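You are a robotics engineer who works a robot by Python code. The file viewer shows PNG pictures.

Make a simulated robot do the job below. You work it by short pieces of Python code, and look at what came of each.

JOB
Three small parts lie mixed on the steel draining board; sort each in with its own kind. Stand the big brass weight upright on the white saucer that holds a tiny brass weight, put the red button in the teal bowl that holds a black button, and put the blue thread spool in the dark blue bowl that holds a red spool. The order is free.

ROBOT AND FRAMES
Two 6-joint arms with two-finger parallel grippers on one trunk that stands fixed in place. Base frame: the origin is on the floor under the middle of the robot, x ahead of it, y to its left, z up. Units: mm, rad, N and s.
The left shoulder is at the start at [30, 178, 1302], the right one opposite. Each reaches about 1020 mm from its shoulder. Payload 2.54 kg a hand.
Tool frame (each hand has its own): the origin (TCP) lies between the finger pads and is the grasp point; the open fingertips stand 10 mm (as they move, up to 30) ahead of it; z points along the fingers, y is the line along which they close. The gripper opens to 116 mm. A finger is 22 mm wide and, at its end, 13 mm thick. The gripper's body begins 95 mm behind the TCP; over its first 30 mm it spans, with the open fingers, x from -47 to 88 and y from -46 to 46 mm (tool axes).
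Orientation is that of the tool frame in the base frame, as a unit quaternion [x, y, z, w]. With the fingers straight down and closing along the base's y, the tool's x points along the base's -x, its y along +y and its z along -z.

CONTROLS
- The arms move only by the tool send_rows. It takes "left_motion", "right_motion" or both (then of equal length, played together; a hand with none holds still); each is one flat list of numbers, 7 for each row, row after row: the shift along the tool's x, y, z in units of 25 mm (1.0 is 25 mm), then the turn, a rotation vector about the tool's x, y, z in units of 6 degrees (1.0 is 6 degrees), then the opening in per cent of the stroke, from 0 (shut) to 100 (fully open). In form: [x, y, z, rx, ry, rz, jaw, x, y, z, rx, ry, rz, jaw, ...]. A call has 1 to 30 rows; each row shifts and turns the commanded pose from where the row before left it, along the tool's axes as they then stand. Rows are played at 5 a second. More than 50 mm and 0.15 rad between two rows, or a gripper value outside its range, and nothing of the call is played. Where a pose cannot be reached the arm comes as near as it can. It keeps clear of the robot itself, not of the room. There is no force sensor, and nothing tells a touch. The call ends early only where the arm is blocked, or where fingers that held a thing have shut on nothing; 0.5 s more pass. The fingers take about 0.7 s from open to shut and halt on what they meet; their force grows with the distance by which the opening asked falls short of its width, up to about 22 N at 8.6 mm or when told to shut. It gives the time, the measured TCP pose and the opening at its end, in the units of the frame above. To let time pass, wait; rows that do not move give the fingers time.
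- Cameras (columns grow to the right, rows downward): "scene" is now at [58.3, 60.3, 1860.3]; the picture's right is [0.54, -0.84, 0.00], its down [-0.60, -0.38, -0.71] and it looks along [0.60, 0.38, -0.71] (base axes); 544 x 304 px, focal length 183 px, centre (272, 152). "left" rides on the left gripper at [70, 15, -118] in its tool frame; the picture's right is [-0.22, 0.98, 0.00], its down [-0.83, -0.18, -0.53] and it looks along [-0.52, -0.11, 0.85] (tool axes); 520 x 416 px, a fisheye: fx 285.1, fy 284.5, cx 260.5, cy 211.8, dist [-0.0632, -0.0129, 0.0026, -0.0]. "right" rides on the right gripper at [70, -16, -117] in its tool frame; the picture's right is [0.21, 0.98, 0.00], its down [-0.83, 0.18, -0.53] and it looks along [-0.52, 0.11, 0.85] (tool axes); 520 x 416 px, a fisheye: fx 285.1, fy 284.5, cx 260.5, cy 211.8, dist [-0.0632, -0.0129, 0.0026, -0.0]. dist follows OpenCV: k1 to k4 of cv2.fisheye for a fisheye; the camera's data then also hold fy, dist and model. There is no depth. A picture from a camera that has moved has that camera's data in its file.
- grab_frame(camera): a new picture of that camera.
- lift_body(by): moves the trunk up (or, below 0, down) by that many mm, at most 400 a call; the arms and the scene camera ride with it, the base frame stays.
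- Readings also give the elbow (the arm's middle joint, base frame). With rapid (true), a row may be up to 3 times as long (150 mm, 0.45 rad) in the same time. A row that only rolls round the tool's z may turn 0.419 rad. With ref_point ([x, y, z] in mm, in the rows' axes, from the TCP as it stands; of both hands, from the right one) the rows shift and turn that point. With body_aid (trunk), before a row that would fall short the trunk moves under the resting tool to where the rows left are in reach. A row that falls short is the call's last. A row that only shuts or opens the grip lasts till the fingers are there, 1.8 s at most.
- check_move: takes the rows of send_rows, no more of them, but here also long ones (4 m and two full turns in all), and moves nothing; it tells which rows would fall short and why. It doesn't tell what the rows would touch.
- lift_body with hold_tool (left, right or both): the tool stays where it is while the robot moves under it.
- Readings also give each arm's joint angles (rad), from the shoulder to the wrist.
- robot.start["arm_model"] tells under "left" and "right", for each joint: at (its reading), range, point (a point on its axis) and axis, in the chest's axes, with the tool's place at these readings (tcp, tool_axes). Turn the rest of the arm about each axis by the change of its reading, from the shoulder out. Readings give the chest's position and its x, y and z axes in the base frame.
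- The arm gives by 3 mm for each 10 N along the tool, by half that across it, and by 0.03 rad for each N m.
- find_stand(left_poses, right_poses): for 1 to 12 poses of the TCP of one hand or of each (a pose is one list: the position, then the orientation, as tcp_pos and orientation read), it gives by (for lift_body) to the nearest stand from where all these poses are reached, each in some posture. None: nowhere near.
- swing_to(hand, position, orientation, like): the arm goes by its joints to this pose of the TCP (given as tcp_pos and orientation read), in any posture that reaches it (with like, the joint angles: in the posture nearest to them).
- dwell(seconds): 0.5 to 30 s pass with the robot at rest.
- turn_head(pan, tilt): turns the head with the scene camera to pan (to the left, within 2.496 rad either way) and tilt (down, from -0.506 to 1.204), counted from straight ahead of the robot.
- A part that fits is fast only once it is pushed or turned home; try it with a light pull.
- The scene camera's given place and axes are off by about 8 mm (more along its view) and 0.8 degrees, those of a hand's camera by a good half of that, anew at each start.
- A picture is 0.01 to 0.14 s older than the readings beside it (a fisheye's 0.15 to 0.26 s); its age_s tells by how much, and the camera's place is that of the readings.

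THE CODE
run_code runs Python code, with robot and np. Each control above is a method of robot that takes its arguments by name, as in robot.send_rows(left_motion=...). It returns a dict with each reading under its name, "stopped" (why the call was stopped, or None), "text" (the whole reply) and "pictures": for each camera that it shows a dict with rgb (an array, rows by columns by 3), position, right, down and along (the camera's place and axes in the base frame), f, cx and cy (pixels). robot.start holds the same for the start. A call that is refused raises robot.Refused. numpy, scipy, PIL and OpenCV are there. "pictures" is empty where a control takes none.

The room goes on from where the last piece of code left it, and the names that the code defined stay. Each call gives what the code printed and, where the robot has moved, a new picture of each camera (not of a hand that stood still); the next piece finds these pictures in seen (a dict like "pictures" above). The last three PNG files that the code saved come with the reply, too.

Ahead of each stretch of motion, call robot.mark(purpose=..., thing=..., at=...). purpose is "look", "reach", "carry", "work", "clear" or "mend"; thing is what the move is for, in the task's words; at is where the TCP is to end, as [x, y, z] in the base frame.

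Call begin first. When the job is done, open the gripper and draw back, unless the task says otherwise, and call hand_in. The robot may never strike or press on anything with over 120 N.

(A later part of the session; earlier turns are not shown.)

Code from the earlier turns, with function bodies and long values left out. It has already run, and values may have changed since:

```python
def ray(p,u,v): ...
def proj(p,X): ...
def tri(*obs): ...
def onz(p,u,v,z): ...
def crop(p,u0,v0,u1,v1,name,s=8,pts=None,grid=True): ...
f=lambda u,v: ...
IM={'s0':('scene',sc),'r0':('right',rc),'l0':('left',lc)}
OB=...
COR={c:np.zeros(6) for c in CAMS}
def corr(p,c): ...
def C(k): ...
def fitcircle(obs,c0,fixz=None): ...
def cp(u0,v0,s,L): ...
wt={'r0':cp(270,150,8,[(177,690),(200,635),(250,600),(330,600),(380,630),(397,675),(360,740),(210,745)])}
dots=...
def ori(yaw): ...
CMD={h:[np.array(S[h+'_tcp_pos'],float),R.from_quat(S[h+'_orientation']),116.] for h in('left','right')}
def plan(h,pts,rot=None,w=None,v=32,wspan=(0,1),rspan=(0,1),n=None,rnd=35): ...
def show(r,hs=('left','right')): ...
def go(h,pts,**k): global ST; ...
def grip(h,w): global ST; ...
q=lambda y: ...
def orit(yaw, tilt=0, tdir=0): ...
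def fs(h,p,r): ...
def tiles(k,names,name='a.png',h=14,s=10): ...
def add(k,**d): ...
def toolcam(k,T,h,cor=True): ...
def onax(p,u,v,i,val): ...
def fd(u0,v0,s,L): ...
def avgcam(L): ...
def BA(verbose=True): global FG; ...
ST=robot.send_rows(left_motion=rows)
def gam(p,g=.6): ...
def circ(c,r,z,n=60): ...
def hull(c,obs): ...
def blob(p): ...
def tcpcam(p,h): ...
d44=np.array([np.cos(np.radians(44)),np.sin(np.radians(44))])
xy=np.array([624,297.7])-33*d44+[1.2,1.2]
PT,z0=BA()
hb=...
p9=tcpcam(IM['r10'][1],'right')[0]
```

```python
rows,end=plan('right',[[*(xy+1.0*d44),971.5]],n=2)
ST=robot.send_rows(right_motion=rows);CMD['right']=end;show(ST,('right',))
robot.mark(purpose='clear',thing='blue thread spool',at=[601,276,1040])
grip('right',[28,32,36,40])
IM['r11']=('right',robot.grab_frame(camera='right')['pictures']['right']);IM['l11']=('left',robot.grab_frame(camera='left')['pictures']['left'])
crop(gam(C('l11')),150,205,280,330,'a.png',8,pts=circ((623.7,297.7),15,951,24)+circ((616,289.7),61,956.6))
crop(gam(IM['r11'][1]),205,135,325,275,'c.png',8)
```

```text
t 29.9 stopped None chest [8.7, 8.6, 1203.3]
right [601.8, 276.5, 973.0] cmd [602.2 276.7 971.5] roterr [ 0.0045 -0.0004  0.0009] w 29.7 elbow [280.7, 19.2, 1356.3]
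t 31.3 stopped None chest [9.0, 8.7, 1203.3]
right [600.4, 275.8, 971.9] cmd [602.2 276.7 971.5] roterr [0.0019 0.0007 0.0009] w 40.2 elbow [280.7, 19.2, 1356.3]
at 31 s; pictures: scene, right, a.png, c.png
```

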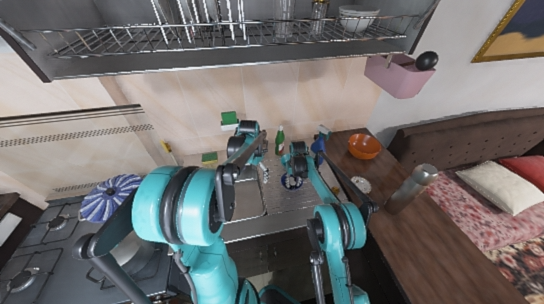

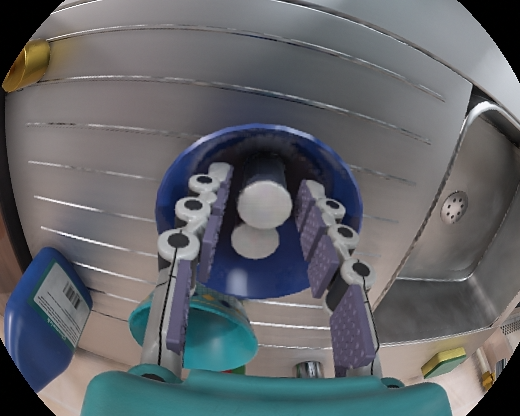

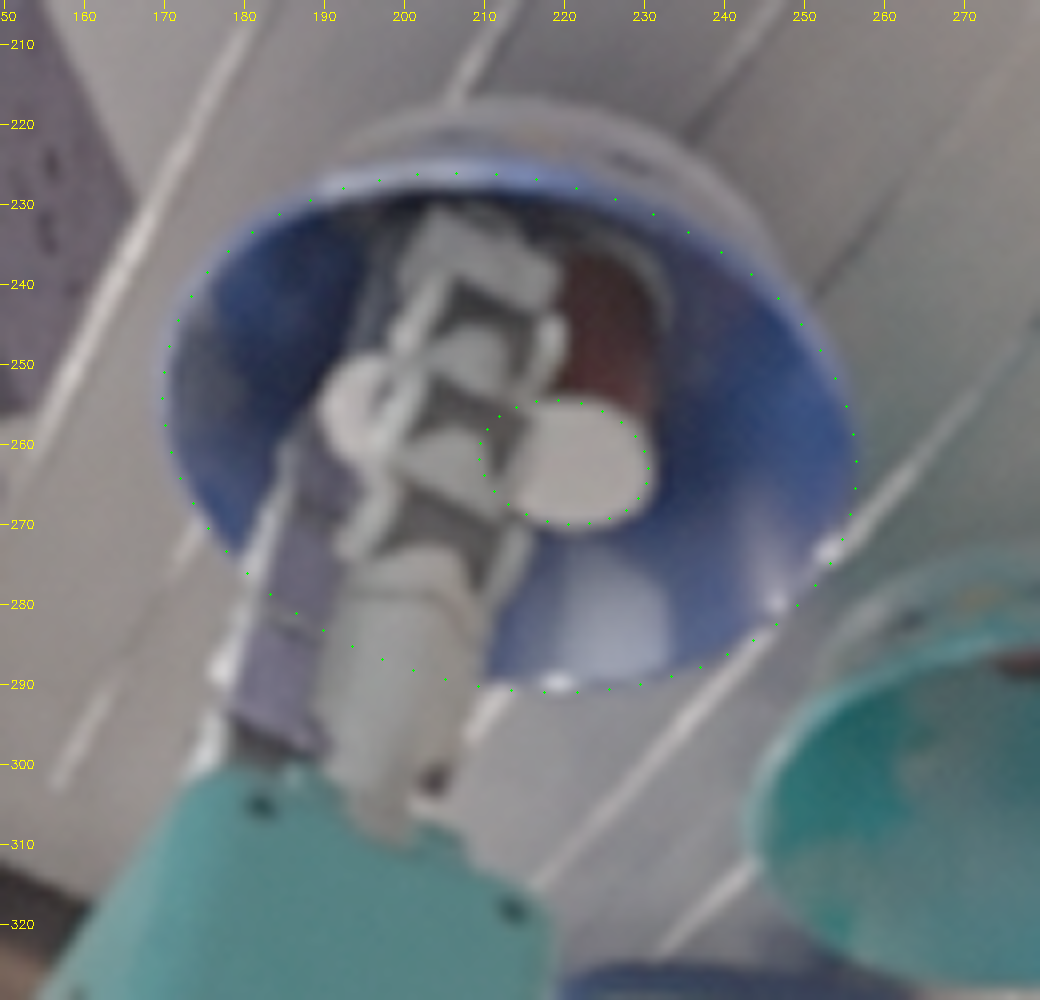

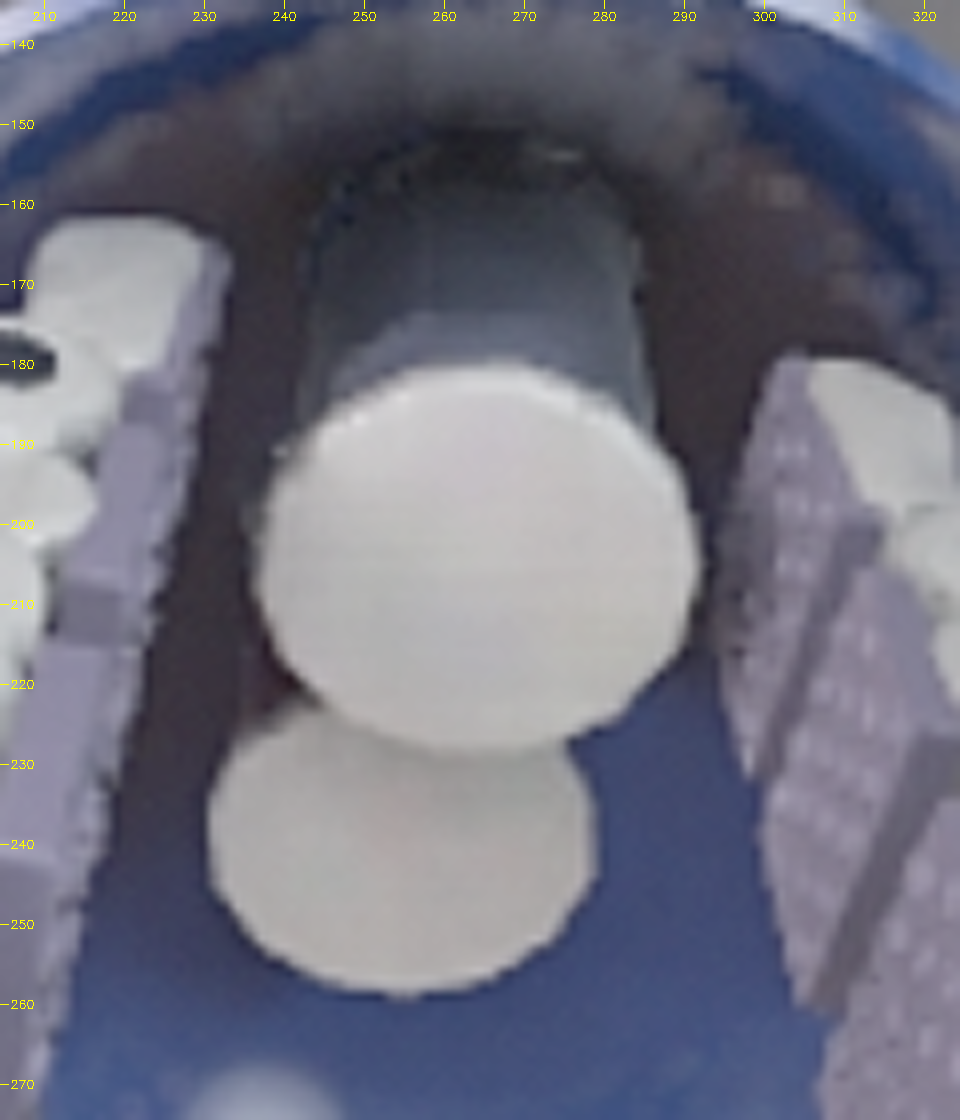

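```python
wb={'r7':cp(185,140,6,[(150,545),(185,512),(225,497),(290,497),(350,510),(400,545),(425,585)]),'r0':cp(270,150,8,[(167,580),(180,545),(230,503),(290,495),(340,510),(368,550)])}
print('w base',fitcircle(wb,[704,69,896,21],fixz=z0+1))
wt['r7']=cp(185,140,6,[(78,770),(100,722),(170,672),(245,662),(345,690),(410,735),(441,795),(415,860),(360,900),(100,830)])
print('w shoulder',fitcircle(wt,[704,69,935,21]))
D=np.array([PT[n] for n in PT if n[:3]=='dot' or n in[f'd{i}' for i in range(7)]]);print(D[:,2].mean())
print('dots',fitcircle({'r0':dots},[800,-30,900,20],fixz=928.2))
print('well',fitcircle({'r7':cp(10,170,8,[(340,253),(420,272),(500,320),(570,395),(625,490),(655,590),(640,680),(590,725)])},[800,-30,900,30],fixz=930))
print('rim',fitcircle({'r0':cp(185,235,10,[(140,340),(200,210),(420,122),(620,165),(750,260),(795,380),(720,520),(520,602),(350,580),(200,470)]),'r7':cp(10,170,8,[(62,320),(100,140),(240,65),(450,135),(650,320),(790,570),(835,760),(790,890),(650,955),(450,900),(250,745),(120,540)])},[800,-30,940,50]))
print('tiny',fitcircle({'r7':cp(10,170,8,[(432,668),(465,652),(500,665),(525,700),(528,730)])},[826,-14,900,7],fixz=928.2))
for yaw,tilt in[(45,20),(45,25),(35,20),(30,20),(30,25),(40,25)]:
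    ro=orit(yaw,tilt,yaw);zd=ro.apply([0,0,1])
    A=np.array([704.3,69.6,922])-19*zd;B=np.array([803,-38,954])-19*zd
    rows,_=plan('right',[[602,276,1040],A+[0,0,110],A,A+[0,0,80],B+[0,0,50],B],rot=ro,n=30,rspan=(.12,.5),rnd=1)
    print(yaw,tilt,robot.check_move(right_motion=rows)['text'],fs('right',B,ro),fs('right',B+[0,0,50],ro))
```

```text
w base (array([704.5,  70.1, 896.1,  21.3]), np.float64(0.9))
w shoulder (array([701.5,  67.2, 937.3,  21.2]), np.float64(1.4))
928.0111111111112
dots (array([808.4, -34.5, 899.6,  27.1]), np.float64(0.3))
well (array([804. , -32.4, 900. ,  30.6]), np.float64(0.3))
rim (array([811.8, -32.6, 933.3,  57.9]), np.float64(2.3))
tiny (array([ 825.9,  -13.2, 2121.7,    7.3]), np.float64(0.7))
45 20 every row is in reach by: 0.0 by: 0.0
45 25 every row is in reach by: 0.0 by: 0.0
35 20 every row is in reach by: 0.0 by: 0.0
30 20 every row is in reach by: 0.0 by: 0.0
30 25 every row is in reach by: 0.0 by: 0.0
40 25 every row is in reach by: 0.0 by: 0.0
at 31 s; pictures: scene
```

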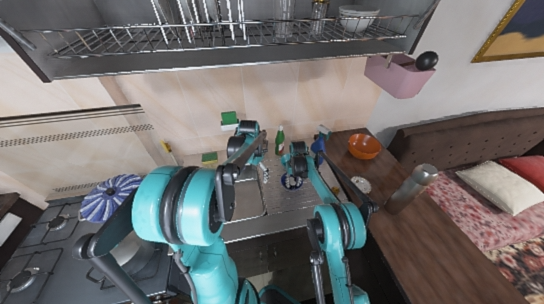

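```python
print('steel flask',onz(C('s6'),402,200,925))
ro=orit(44,20,44);zd=ro.apply([0,0,1])
A=np.array([704,69.5,921])-19*zd+[1.2,1.2,0];print(A)
robot.mark(purpose='reach',thing='big brass weight',at=[float(x) for x in A])
c=CMD['right'][0]
r=go('right',[[c[0],c[1],1060],A+[-8,-5,105],A+[0,0,55]],rot=ro,w=68,rspan=(.2,.9),wspan=(.2,.8),rnd=45,v=36)
```

```text
steel flask [ 836.1 -244.5  925. ]
[700.52545467  66.18584405 938.85415979]
t 34.8 stopped None chest [8.9, 8.4, 1203.1]
right [700.2, 64.4, 995.0] cmd [700.5  66.2 993.9] roterr [-0.0023 -0.0009  0.0017] w 67.5 elbow [288.4, -102.5, 1430.6]
at 35 s; pictures: scene, right
```

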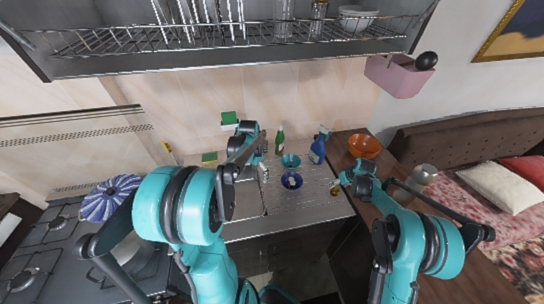

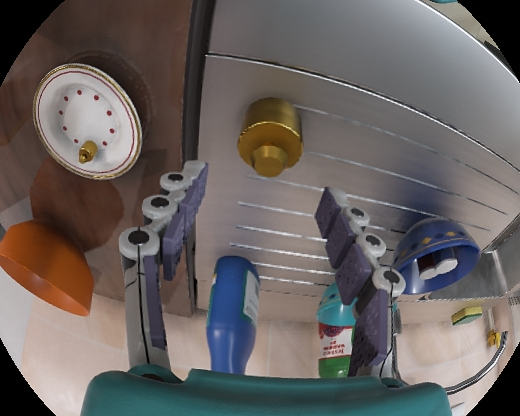

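```python
IM['r12']=('right',seen['right']);print(tcpcam(seen['right'],'right')[0])
crop(C('r12'),220,85,320,190,'a.png',8,pts=circ((704,69.5),21.3,896.5,30)+circ((704,69.5),21.3,934,30)+[PT['wknob']])
crop(C('r12'),25,55,150,190,'b.png',8,pts=list(D)+circ((803.6,-38.6),21.3,928,40)+circ((825.9,-13.2),7.3,928,16))
```

```text
[700.2  65.8 994.3]
at 35 s; pictures: a.png, b.png
```

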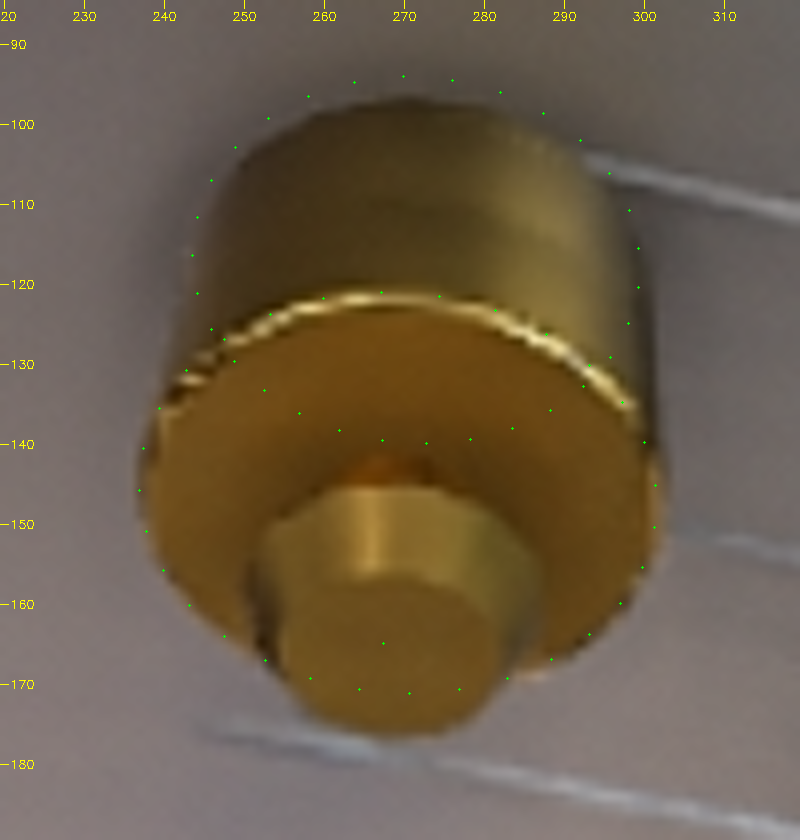

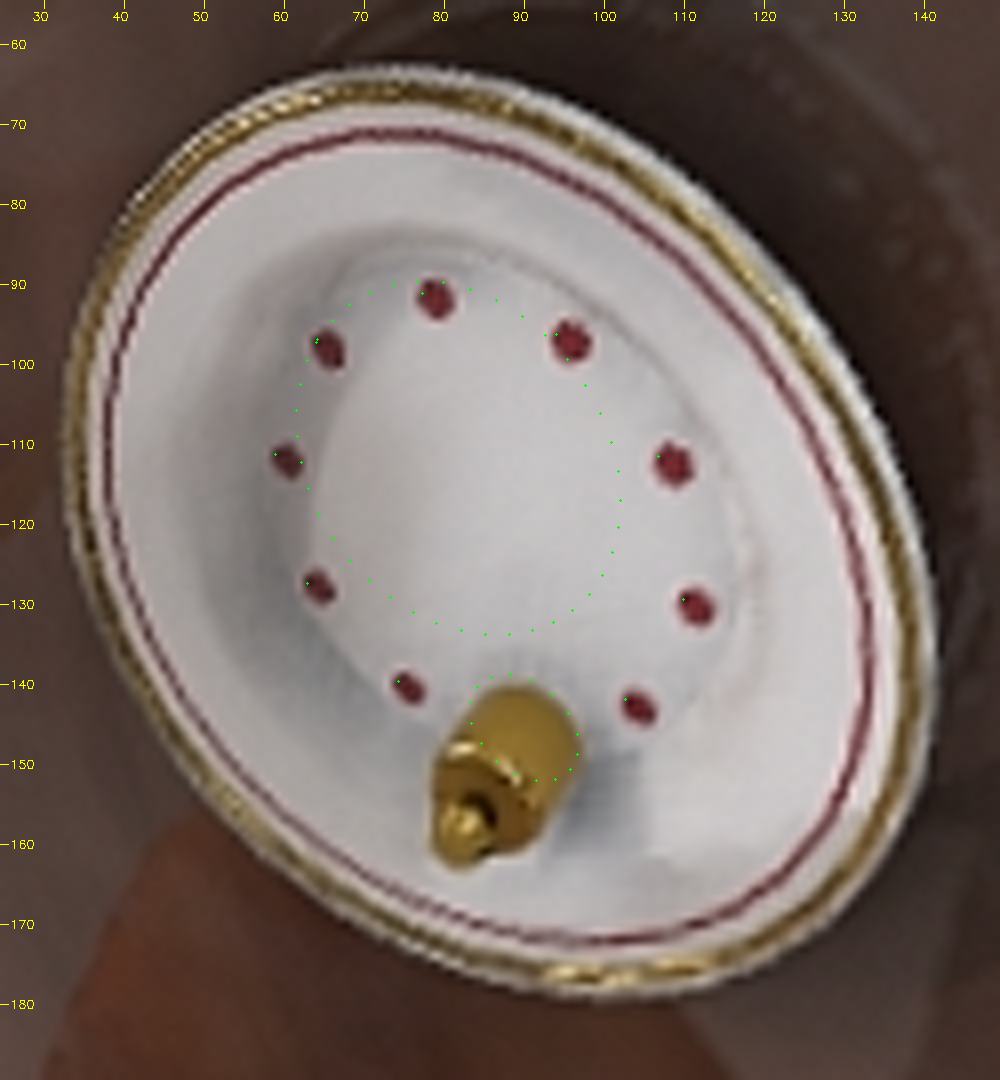

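```python
add('r12',wknob=(268.4,166.5),**{n:cp(25,55,8,[x])[0] for n,x in zip(['dotB','dotA']+[f'd{i}' for i in range(7)],[(639,707),(696,608),(674,465),(572,341),(436,299),(328,349),(287,461),(319,587),(408,689)])})
PT,z0=BA(False);D=np.array([PT[n] for n in PT if n[:3]=='dot' or n in[f'd{i}' for i in range(7)]]);print(PT['wknob'],z0,D[:,2].mean())
A=A+[0,0,1.5]
r=go('right',[A],v=20)
crop(C('r12') if False else corr(robot.grab_frame(camera='right')['pictures']['right'],COR['right']),185,130,345,270,'a.png',6)
```

```text
[704.   69.6 951.7] 896.7062380774858 928.6333333333334
t 36.4 stopped None chest [8.9, 8.4, 1203.1]
right [699.0, 65.0, 941.3] cmd [700.5  66.2 940.4] roterr [-0.0023 -0.0009  0.0017] w 67.5 elbow [310.9, -94.3, 1401.2]
at 36 s; pictures: scene, right, a.png
```

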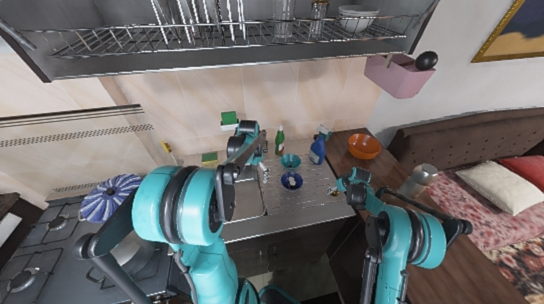

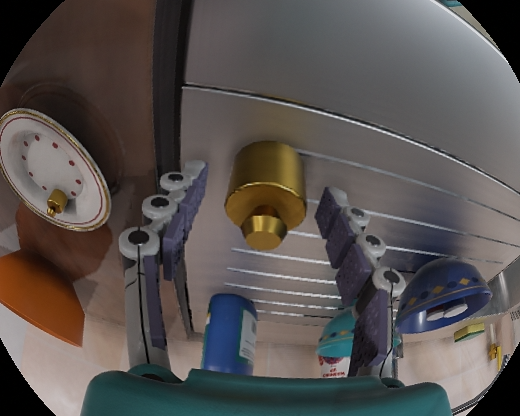

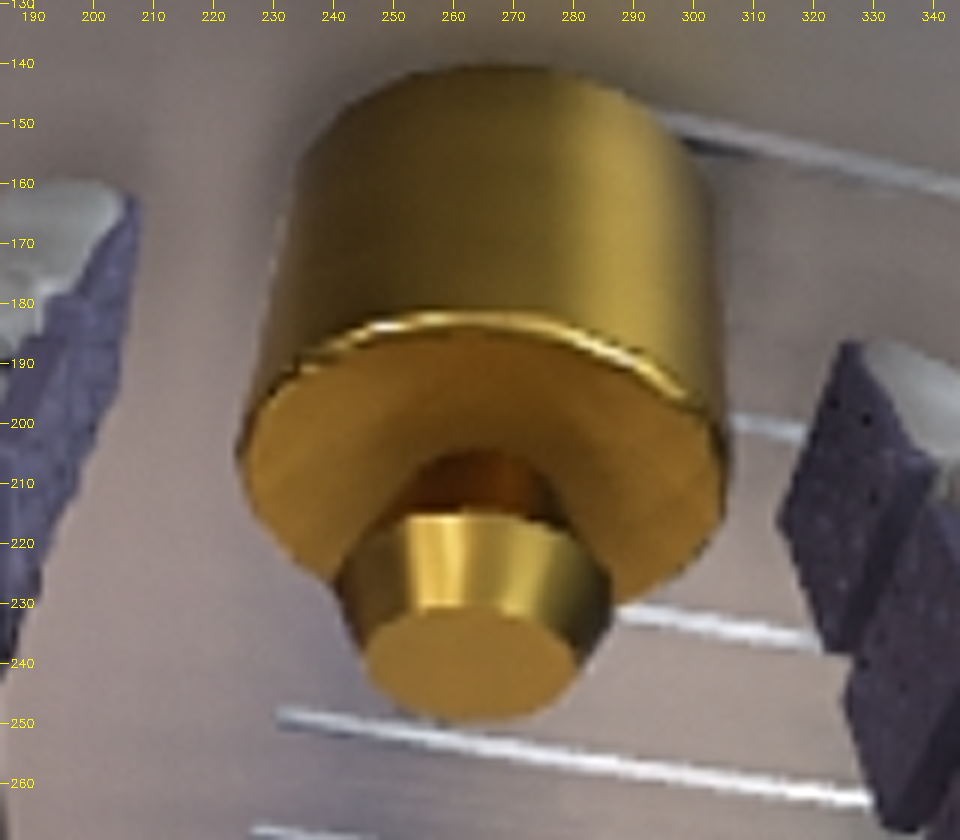

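```python
grip('right',[54,43,30,20]);IM['r13']=('right',robot.grab_frame(camera='right')['pictures']['right']);G13=tcpcam(IM['r13'][1],'right')[0];print(G13)
B=A+[803.2-704.3,-39-69.8,32]
if 38<ST['right_width']<46:
    robot.mark(purpose='carry',thing='big brass weight',at=[float(x) for x in B])
    r=go('right',[A+[0,0,80],B+[0,0,48],B+[0,0,22]],rnd=35,v=24)
    IM['r14']=('right',robot.grab_frame(camera='right')['pictures']['right']);G14=tcpcam(IM['r14'][1],'right')[0];print(G14,G14-G13)
    crop(C('r13'),185,110,345,270,'a.png',6);crop(C('r14'),185,110,345,270,'b.png',6,pts=list(D)+circ((825.9,-13.2),7.3,928,16))
```

```text
t 37.9 stopped None chest [8.8, 8.5, 1203.1]
right [699.3, 64.7, 941.6] cmd [700.5  66.2 940.4] roterr [-0.0007 -0.0049  0.0022] w 44.0 elbow [310.9, -94.3, 1401.2]
[700.3  64.6 939.8]
t 41.5 stopped None chest [9.6, 8.6, 1203.2]
right [797.9, -44.2, 994.8] cmd [799.4 -42.6 994.4] roterr [-0.0015 -0.0028  0.0016] w 44.0 elbow [334.7, -148.0, 1370.2]
[798.3 -44.1 994.5] [  98.  -108.7   54.7]
at 42 s; pictures: scene, right, a.png, b.png
```

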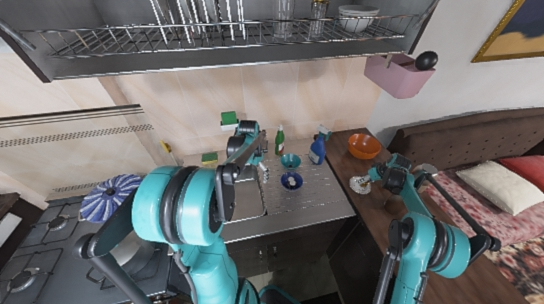

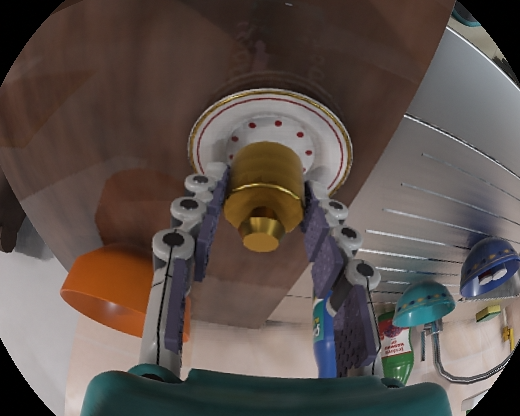

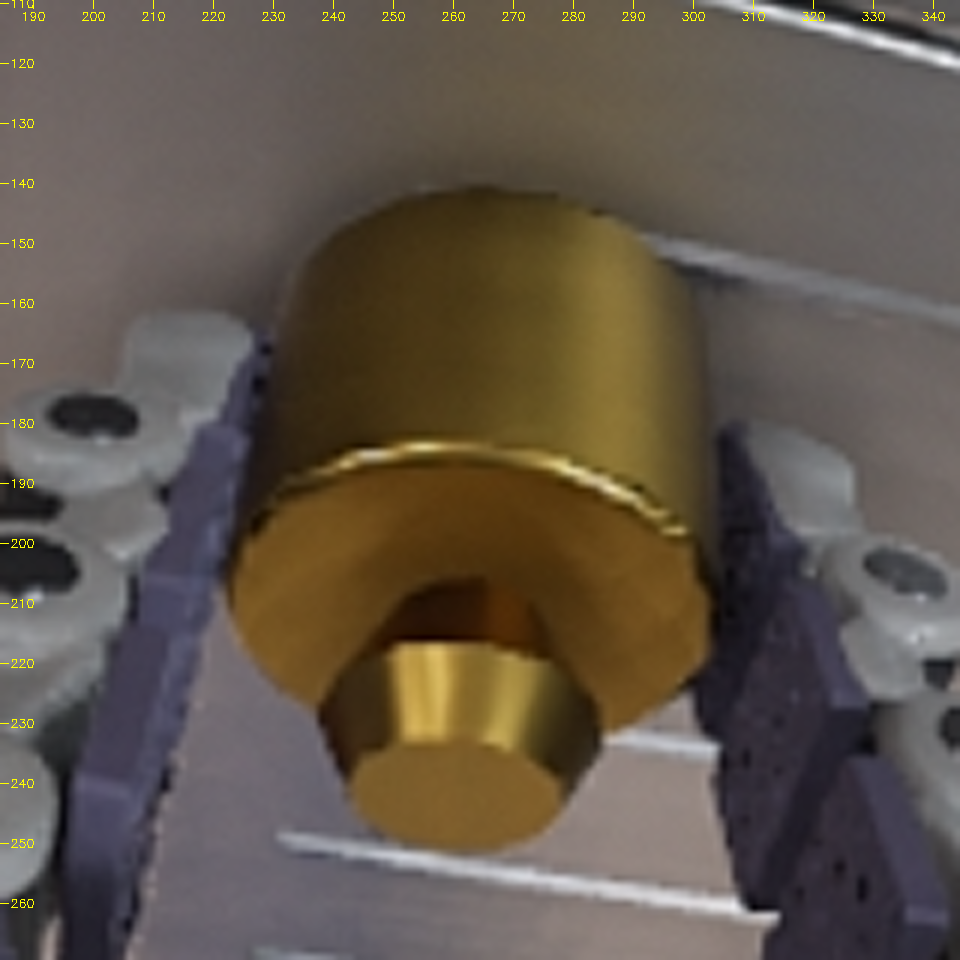

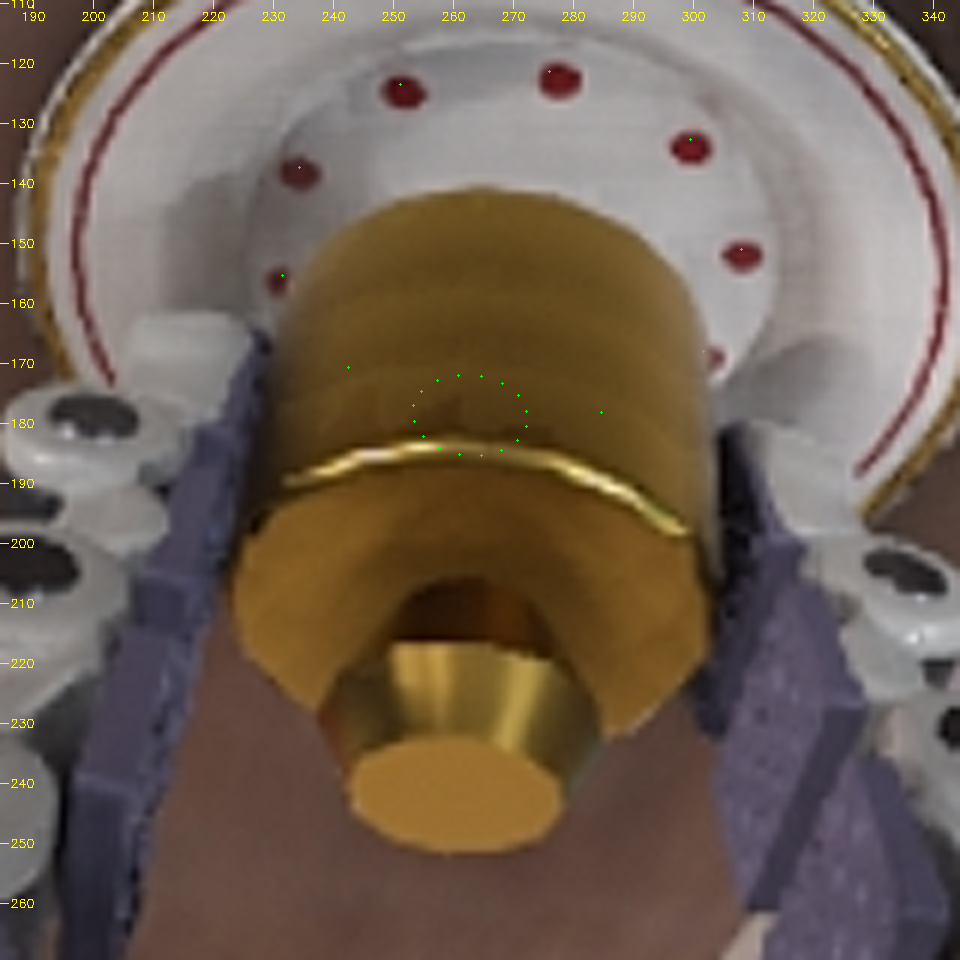

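```python
B2=B+[.5,.7,-1.8]
r=go('right',[B2],v=9)
IM['r15']=('right',robot.grab_frame(camera='right')['pictures']['right']);G15=tcpcam(IM['r15'][1],'right')[0];print(G15,G15-G13)
crop(C('r15'),185,110,345,270,'b.png',6,pts=list(D))
IM['l15']=('left',robot.grab_frame(camera='left')['pictures']['left']);crop(gam(C('l15')),80,310,160,370,'a.png',10)
```

```text
t 42.9 stopped None chest [9.6, 8.6, 1203.2]
right [798.4, -42.7, 970.5] cmd [799.9 -41.9 970.6] roterr [-0.0015 -0.0028  0.0016] w 44.0 elbow [343.2, -145.4, 1357.9]
[797.9 -41.8 970.3] [  97.6 -106.4   30.5]
at 43 s; pictures: scene, right, b.png, a.png
```

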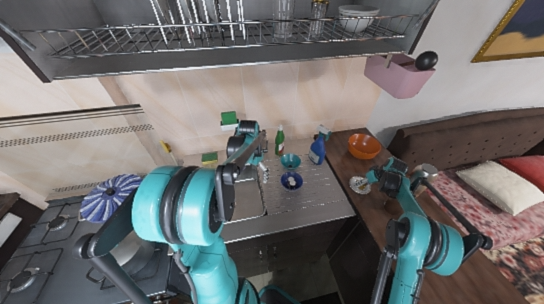

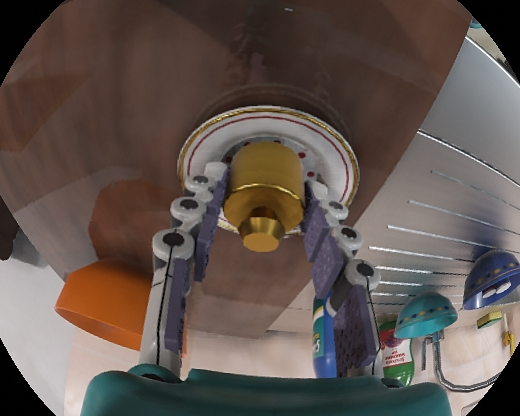

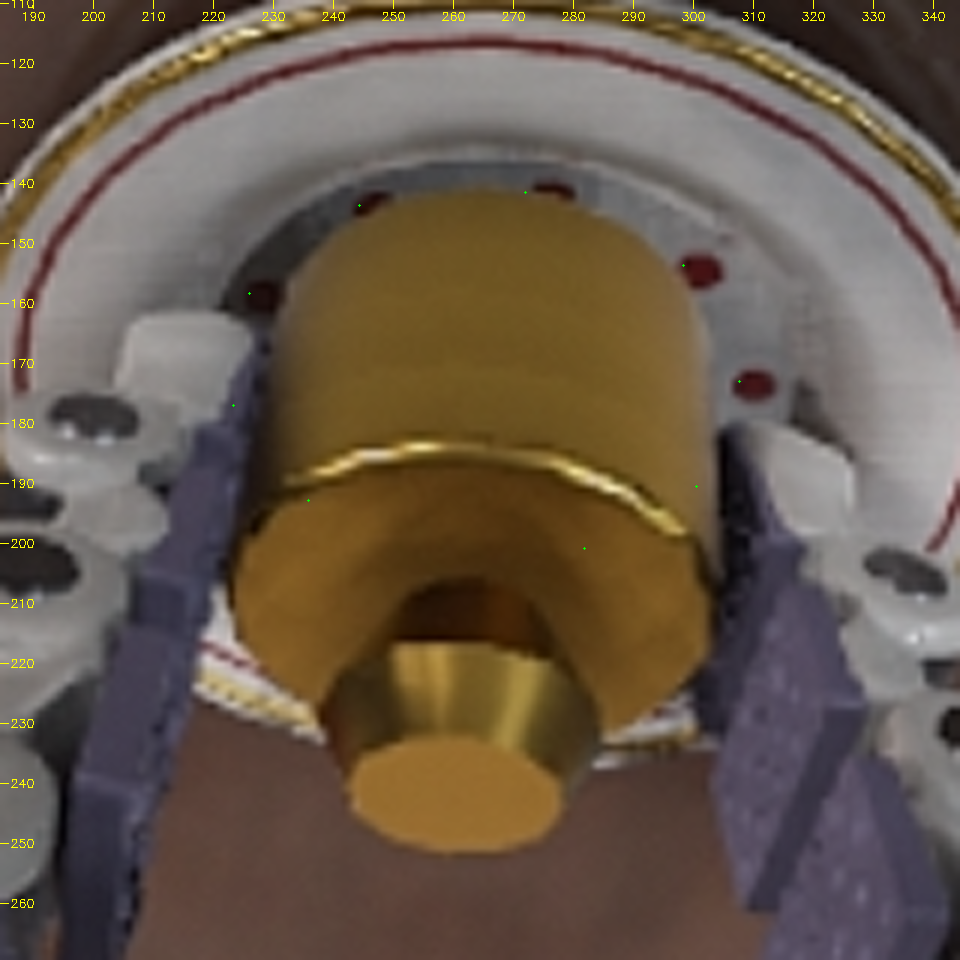

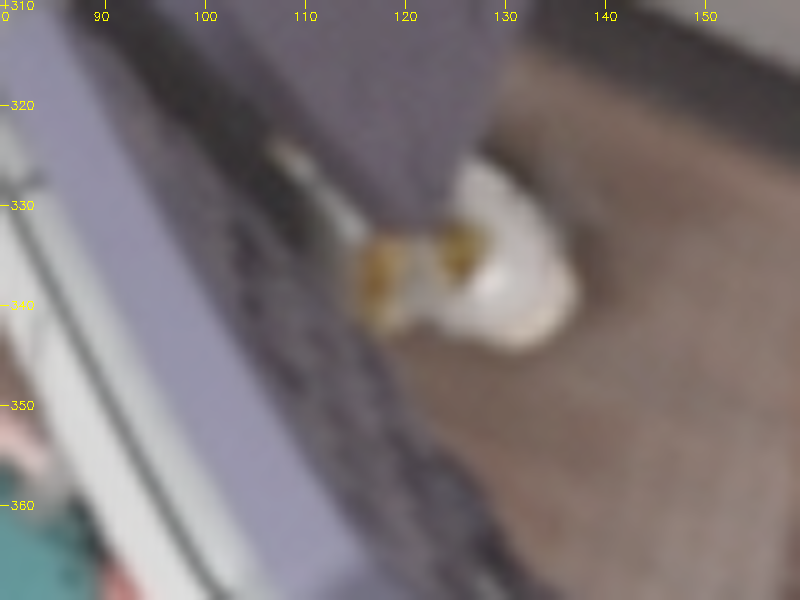

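```python
B3=B2+[0,0,-1.5]
rows,end=plan('right',[B3],n=1);ST=robot.send_rows(right_motion=rows);CMD['right']=end;show(ST,('right',))
robot.mark(purpose='clear',thing='big brass weight',at=[640,-40,1110])
grip('right',[39,46,54,62])
g=robot.grab_frame(camera='right')['pictures']['right'];crop(g,185,110,345,270,'b.png',6)
```

```text
t 43.2 stopped None chest [9.5, 8.7, 1203.2]
right [798.3, -42.7, 970.5] cmd [799.9 -41.9 969.1] roterr [-0.0014 -0.0031  0.0023] w 44.0 elbow [343.2, -145.4, 1357.9]
t 44.6 stopped None chest [9.2, 8.6, 1203.2]
right [799.3, -43.2, 969.5] cmd [799.9 -41.9 969.1] roterr [-0.003   0.0009  0.0018] w 61.7 elbow [344.7, -148.5, 1360.3]
at 45 s; pictures: scene, right, b.png
```

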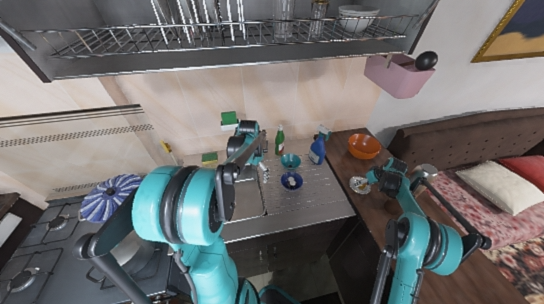

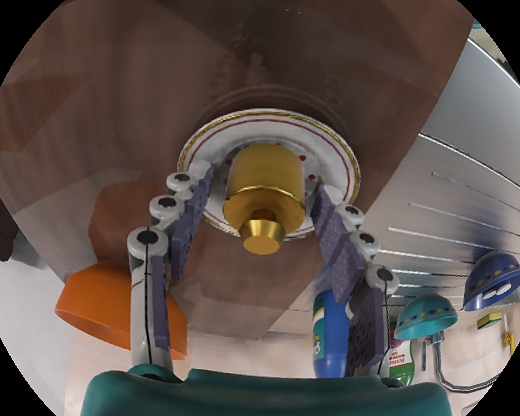

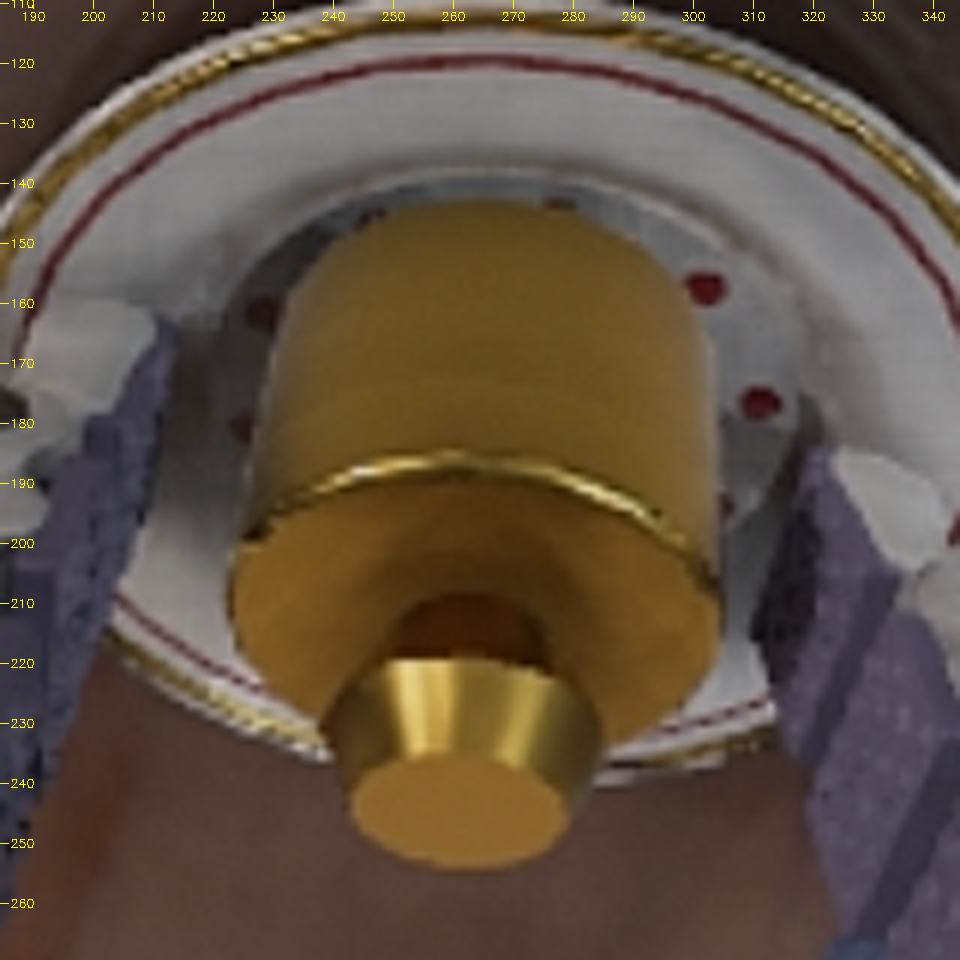

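```python
robot.mark(purpose='clear',thing='big brass weight',at=[660,10,1120])
pts=[B3-85*zd,[660,10,1120]];kw=dict(rot=ori(30),w=116,rspan=(.35,1),wspan=(.25,.8),rnd=40,v=40)
t=robot.check_move(right_motion=plan('right',pts,**kw)[0])['text'];print(t)
if t.startswith('every'):
    r=go('right',pts,**kw)
    g=robot.grab_frame(camera='right')['pictures']['right'];crop(g,60,110,500,330,'a.png',4,grid=False)
    g=robot.grab_frame(camera='left')['pictures']['left'];crop(gam(g),160,205,330,340,'b.png',6,grid=False)
    g=robot.grab_frame(camera='scene')['pictures']['scene'];crop(g,265,120,440,225,'c.png',8,grid=False)
```

```text
every row is in reach
t 46.9 stopped None chest [8.4, 7.5, 1203.1]
right [660.4, 9.3, 1118.8] cmd [ 660.   10. 1120.] roterr [ 0.0021 -0.0077 -0.0016] w 116.1 elbow [252.6, -112.5, 1467.3]
at 47 s; pictures: scene, right, a.png, b.png, c.png
```

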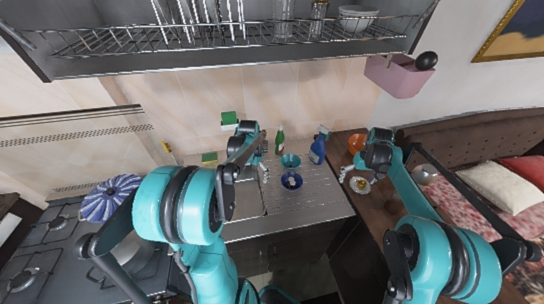

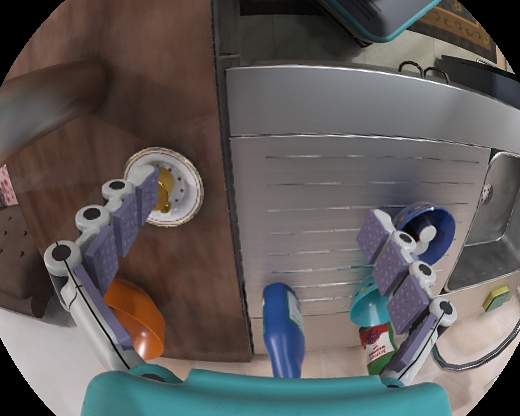

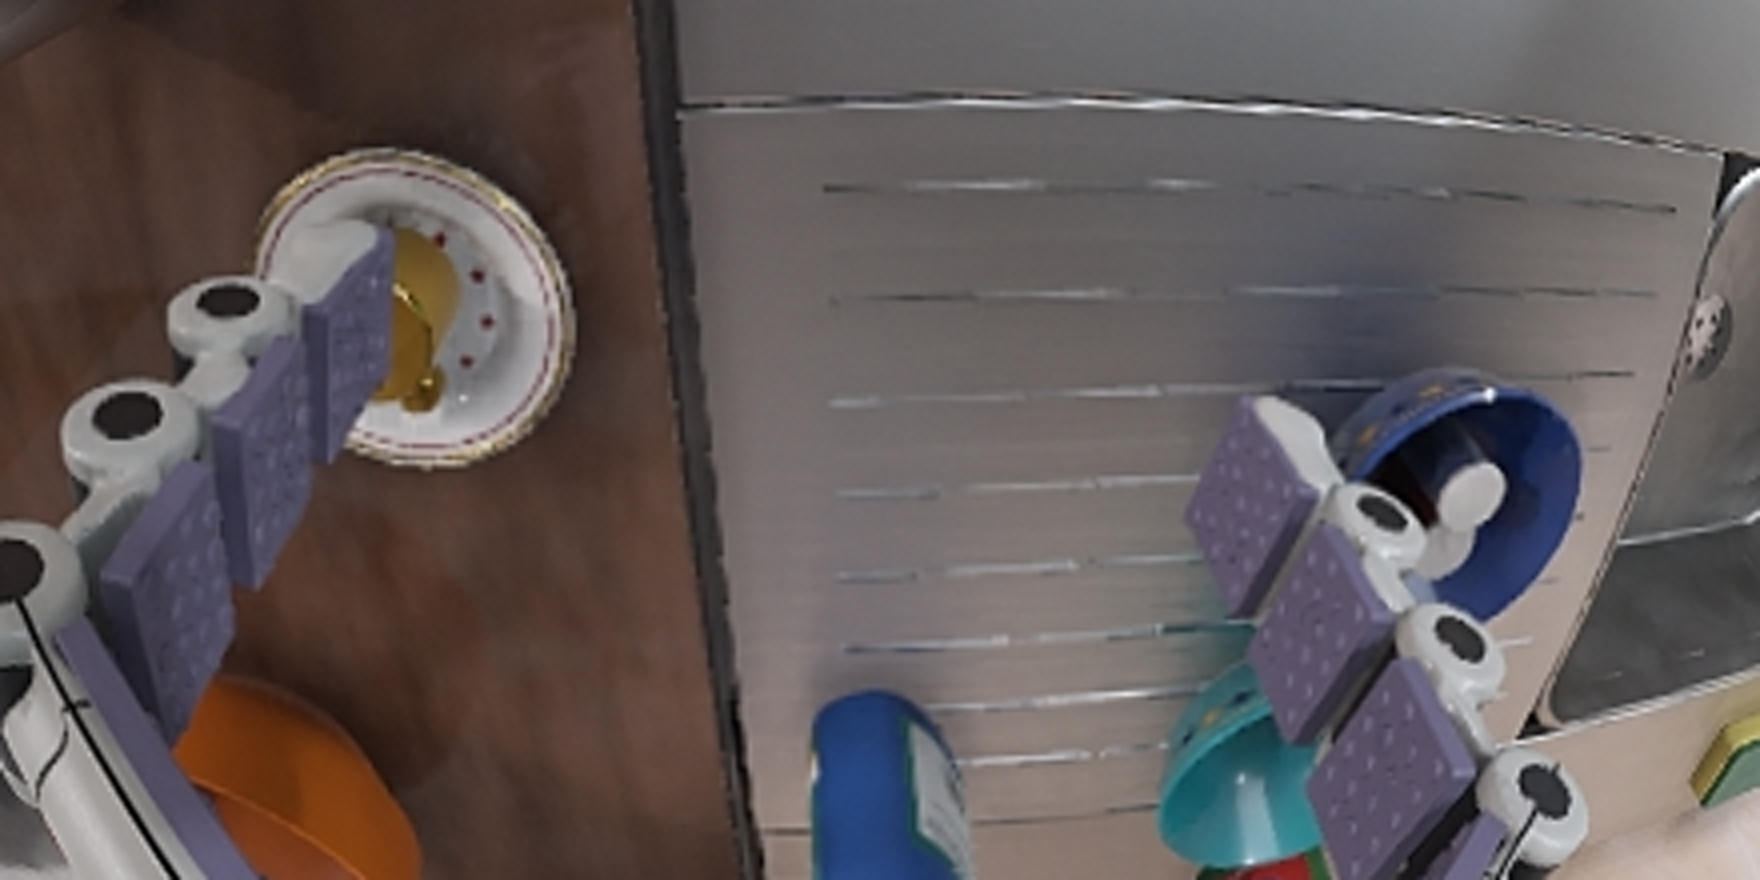

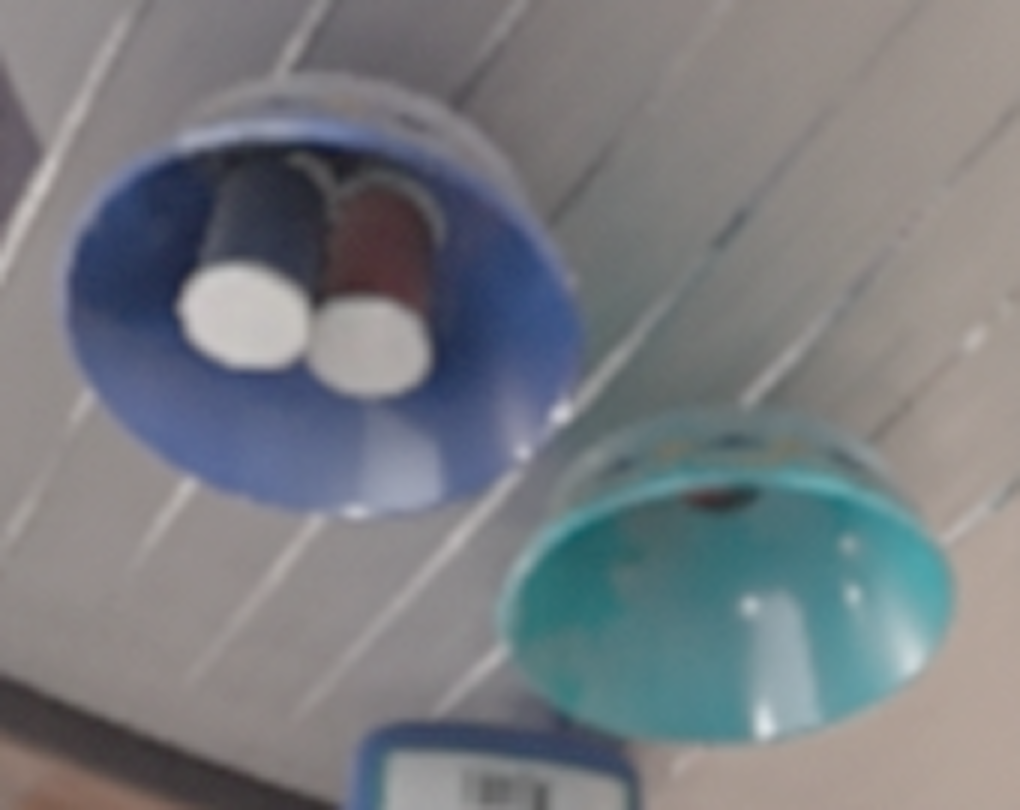

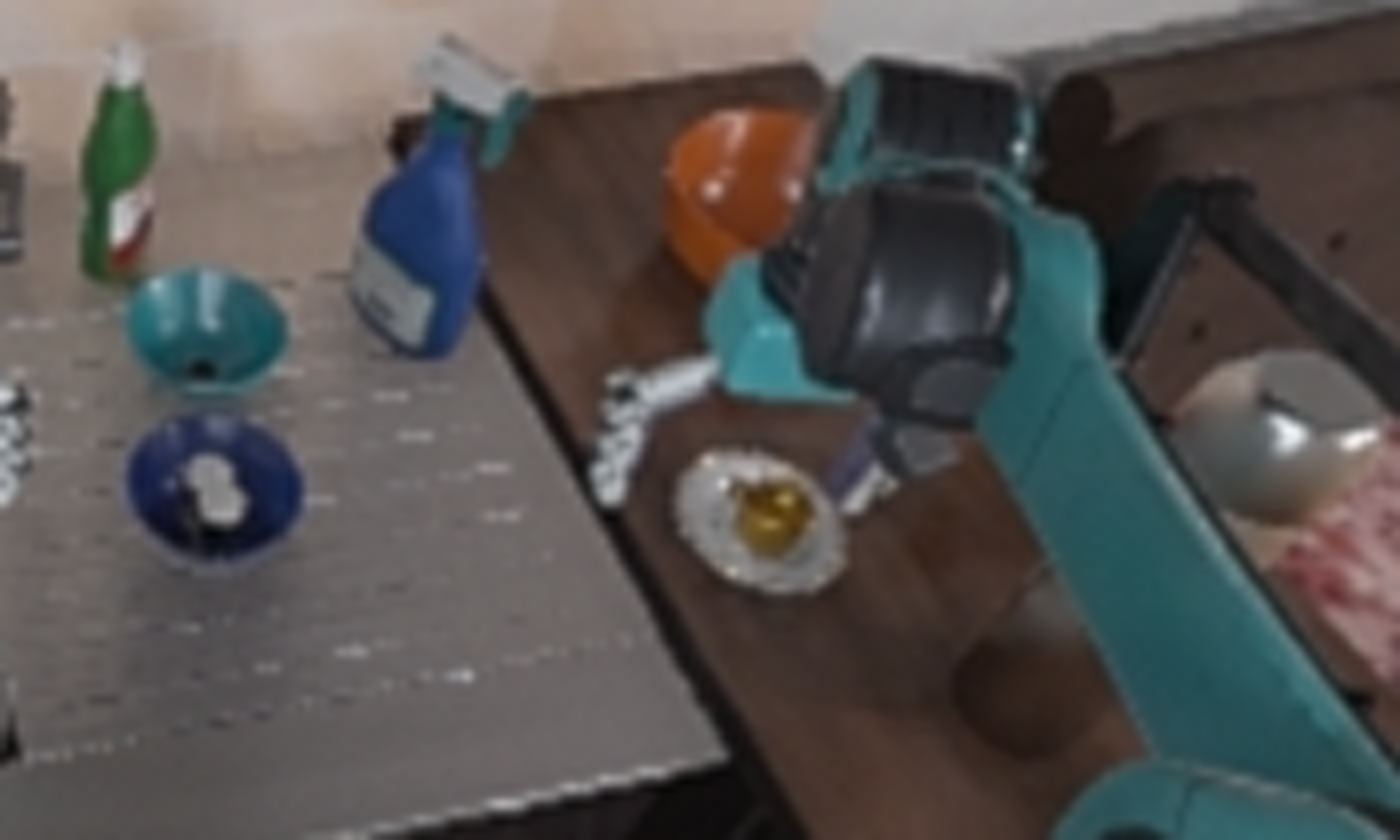

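Request:
hand_in()

```text
Handed in.
```

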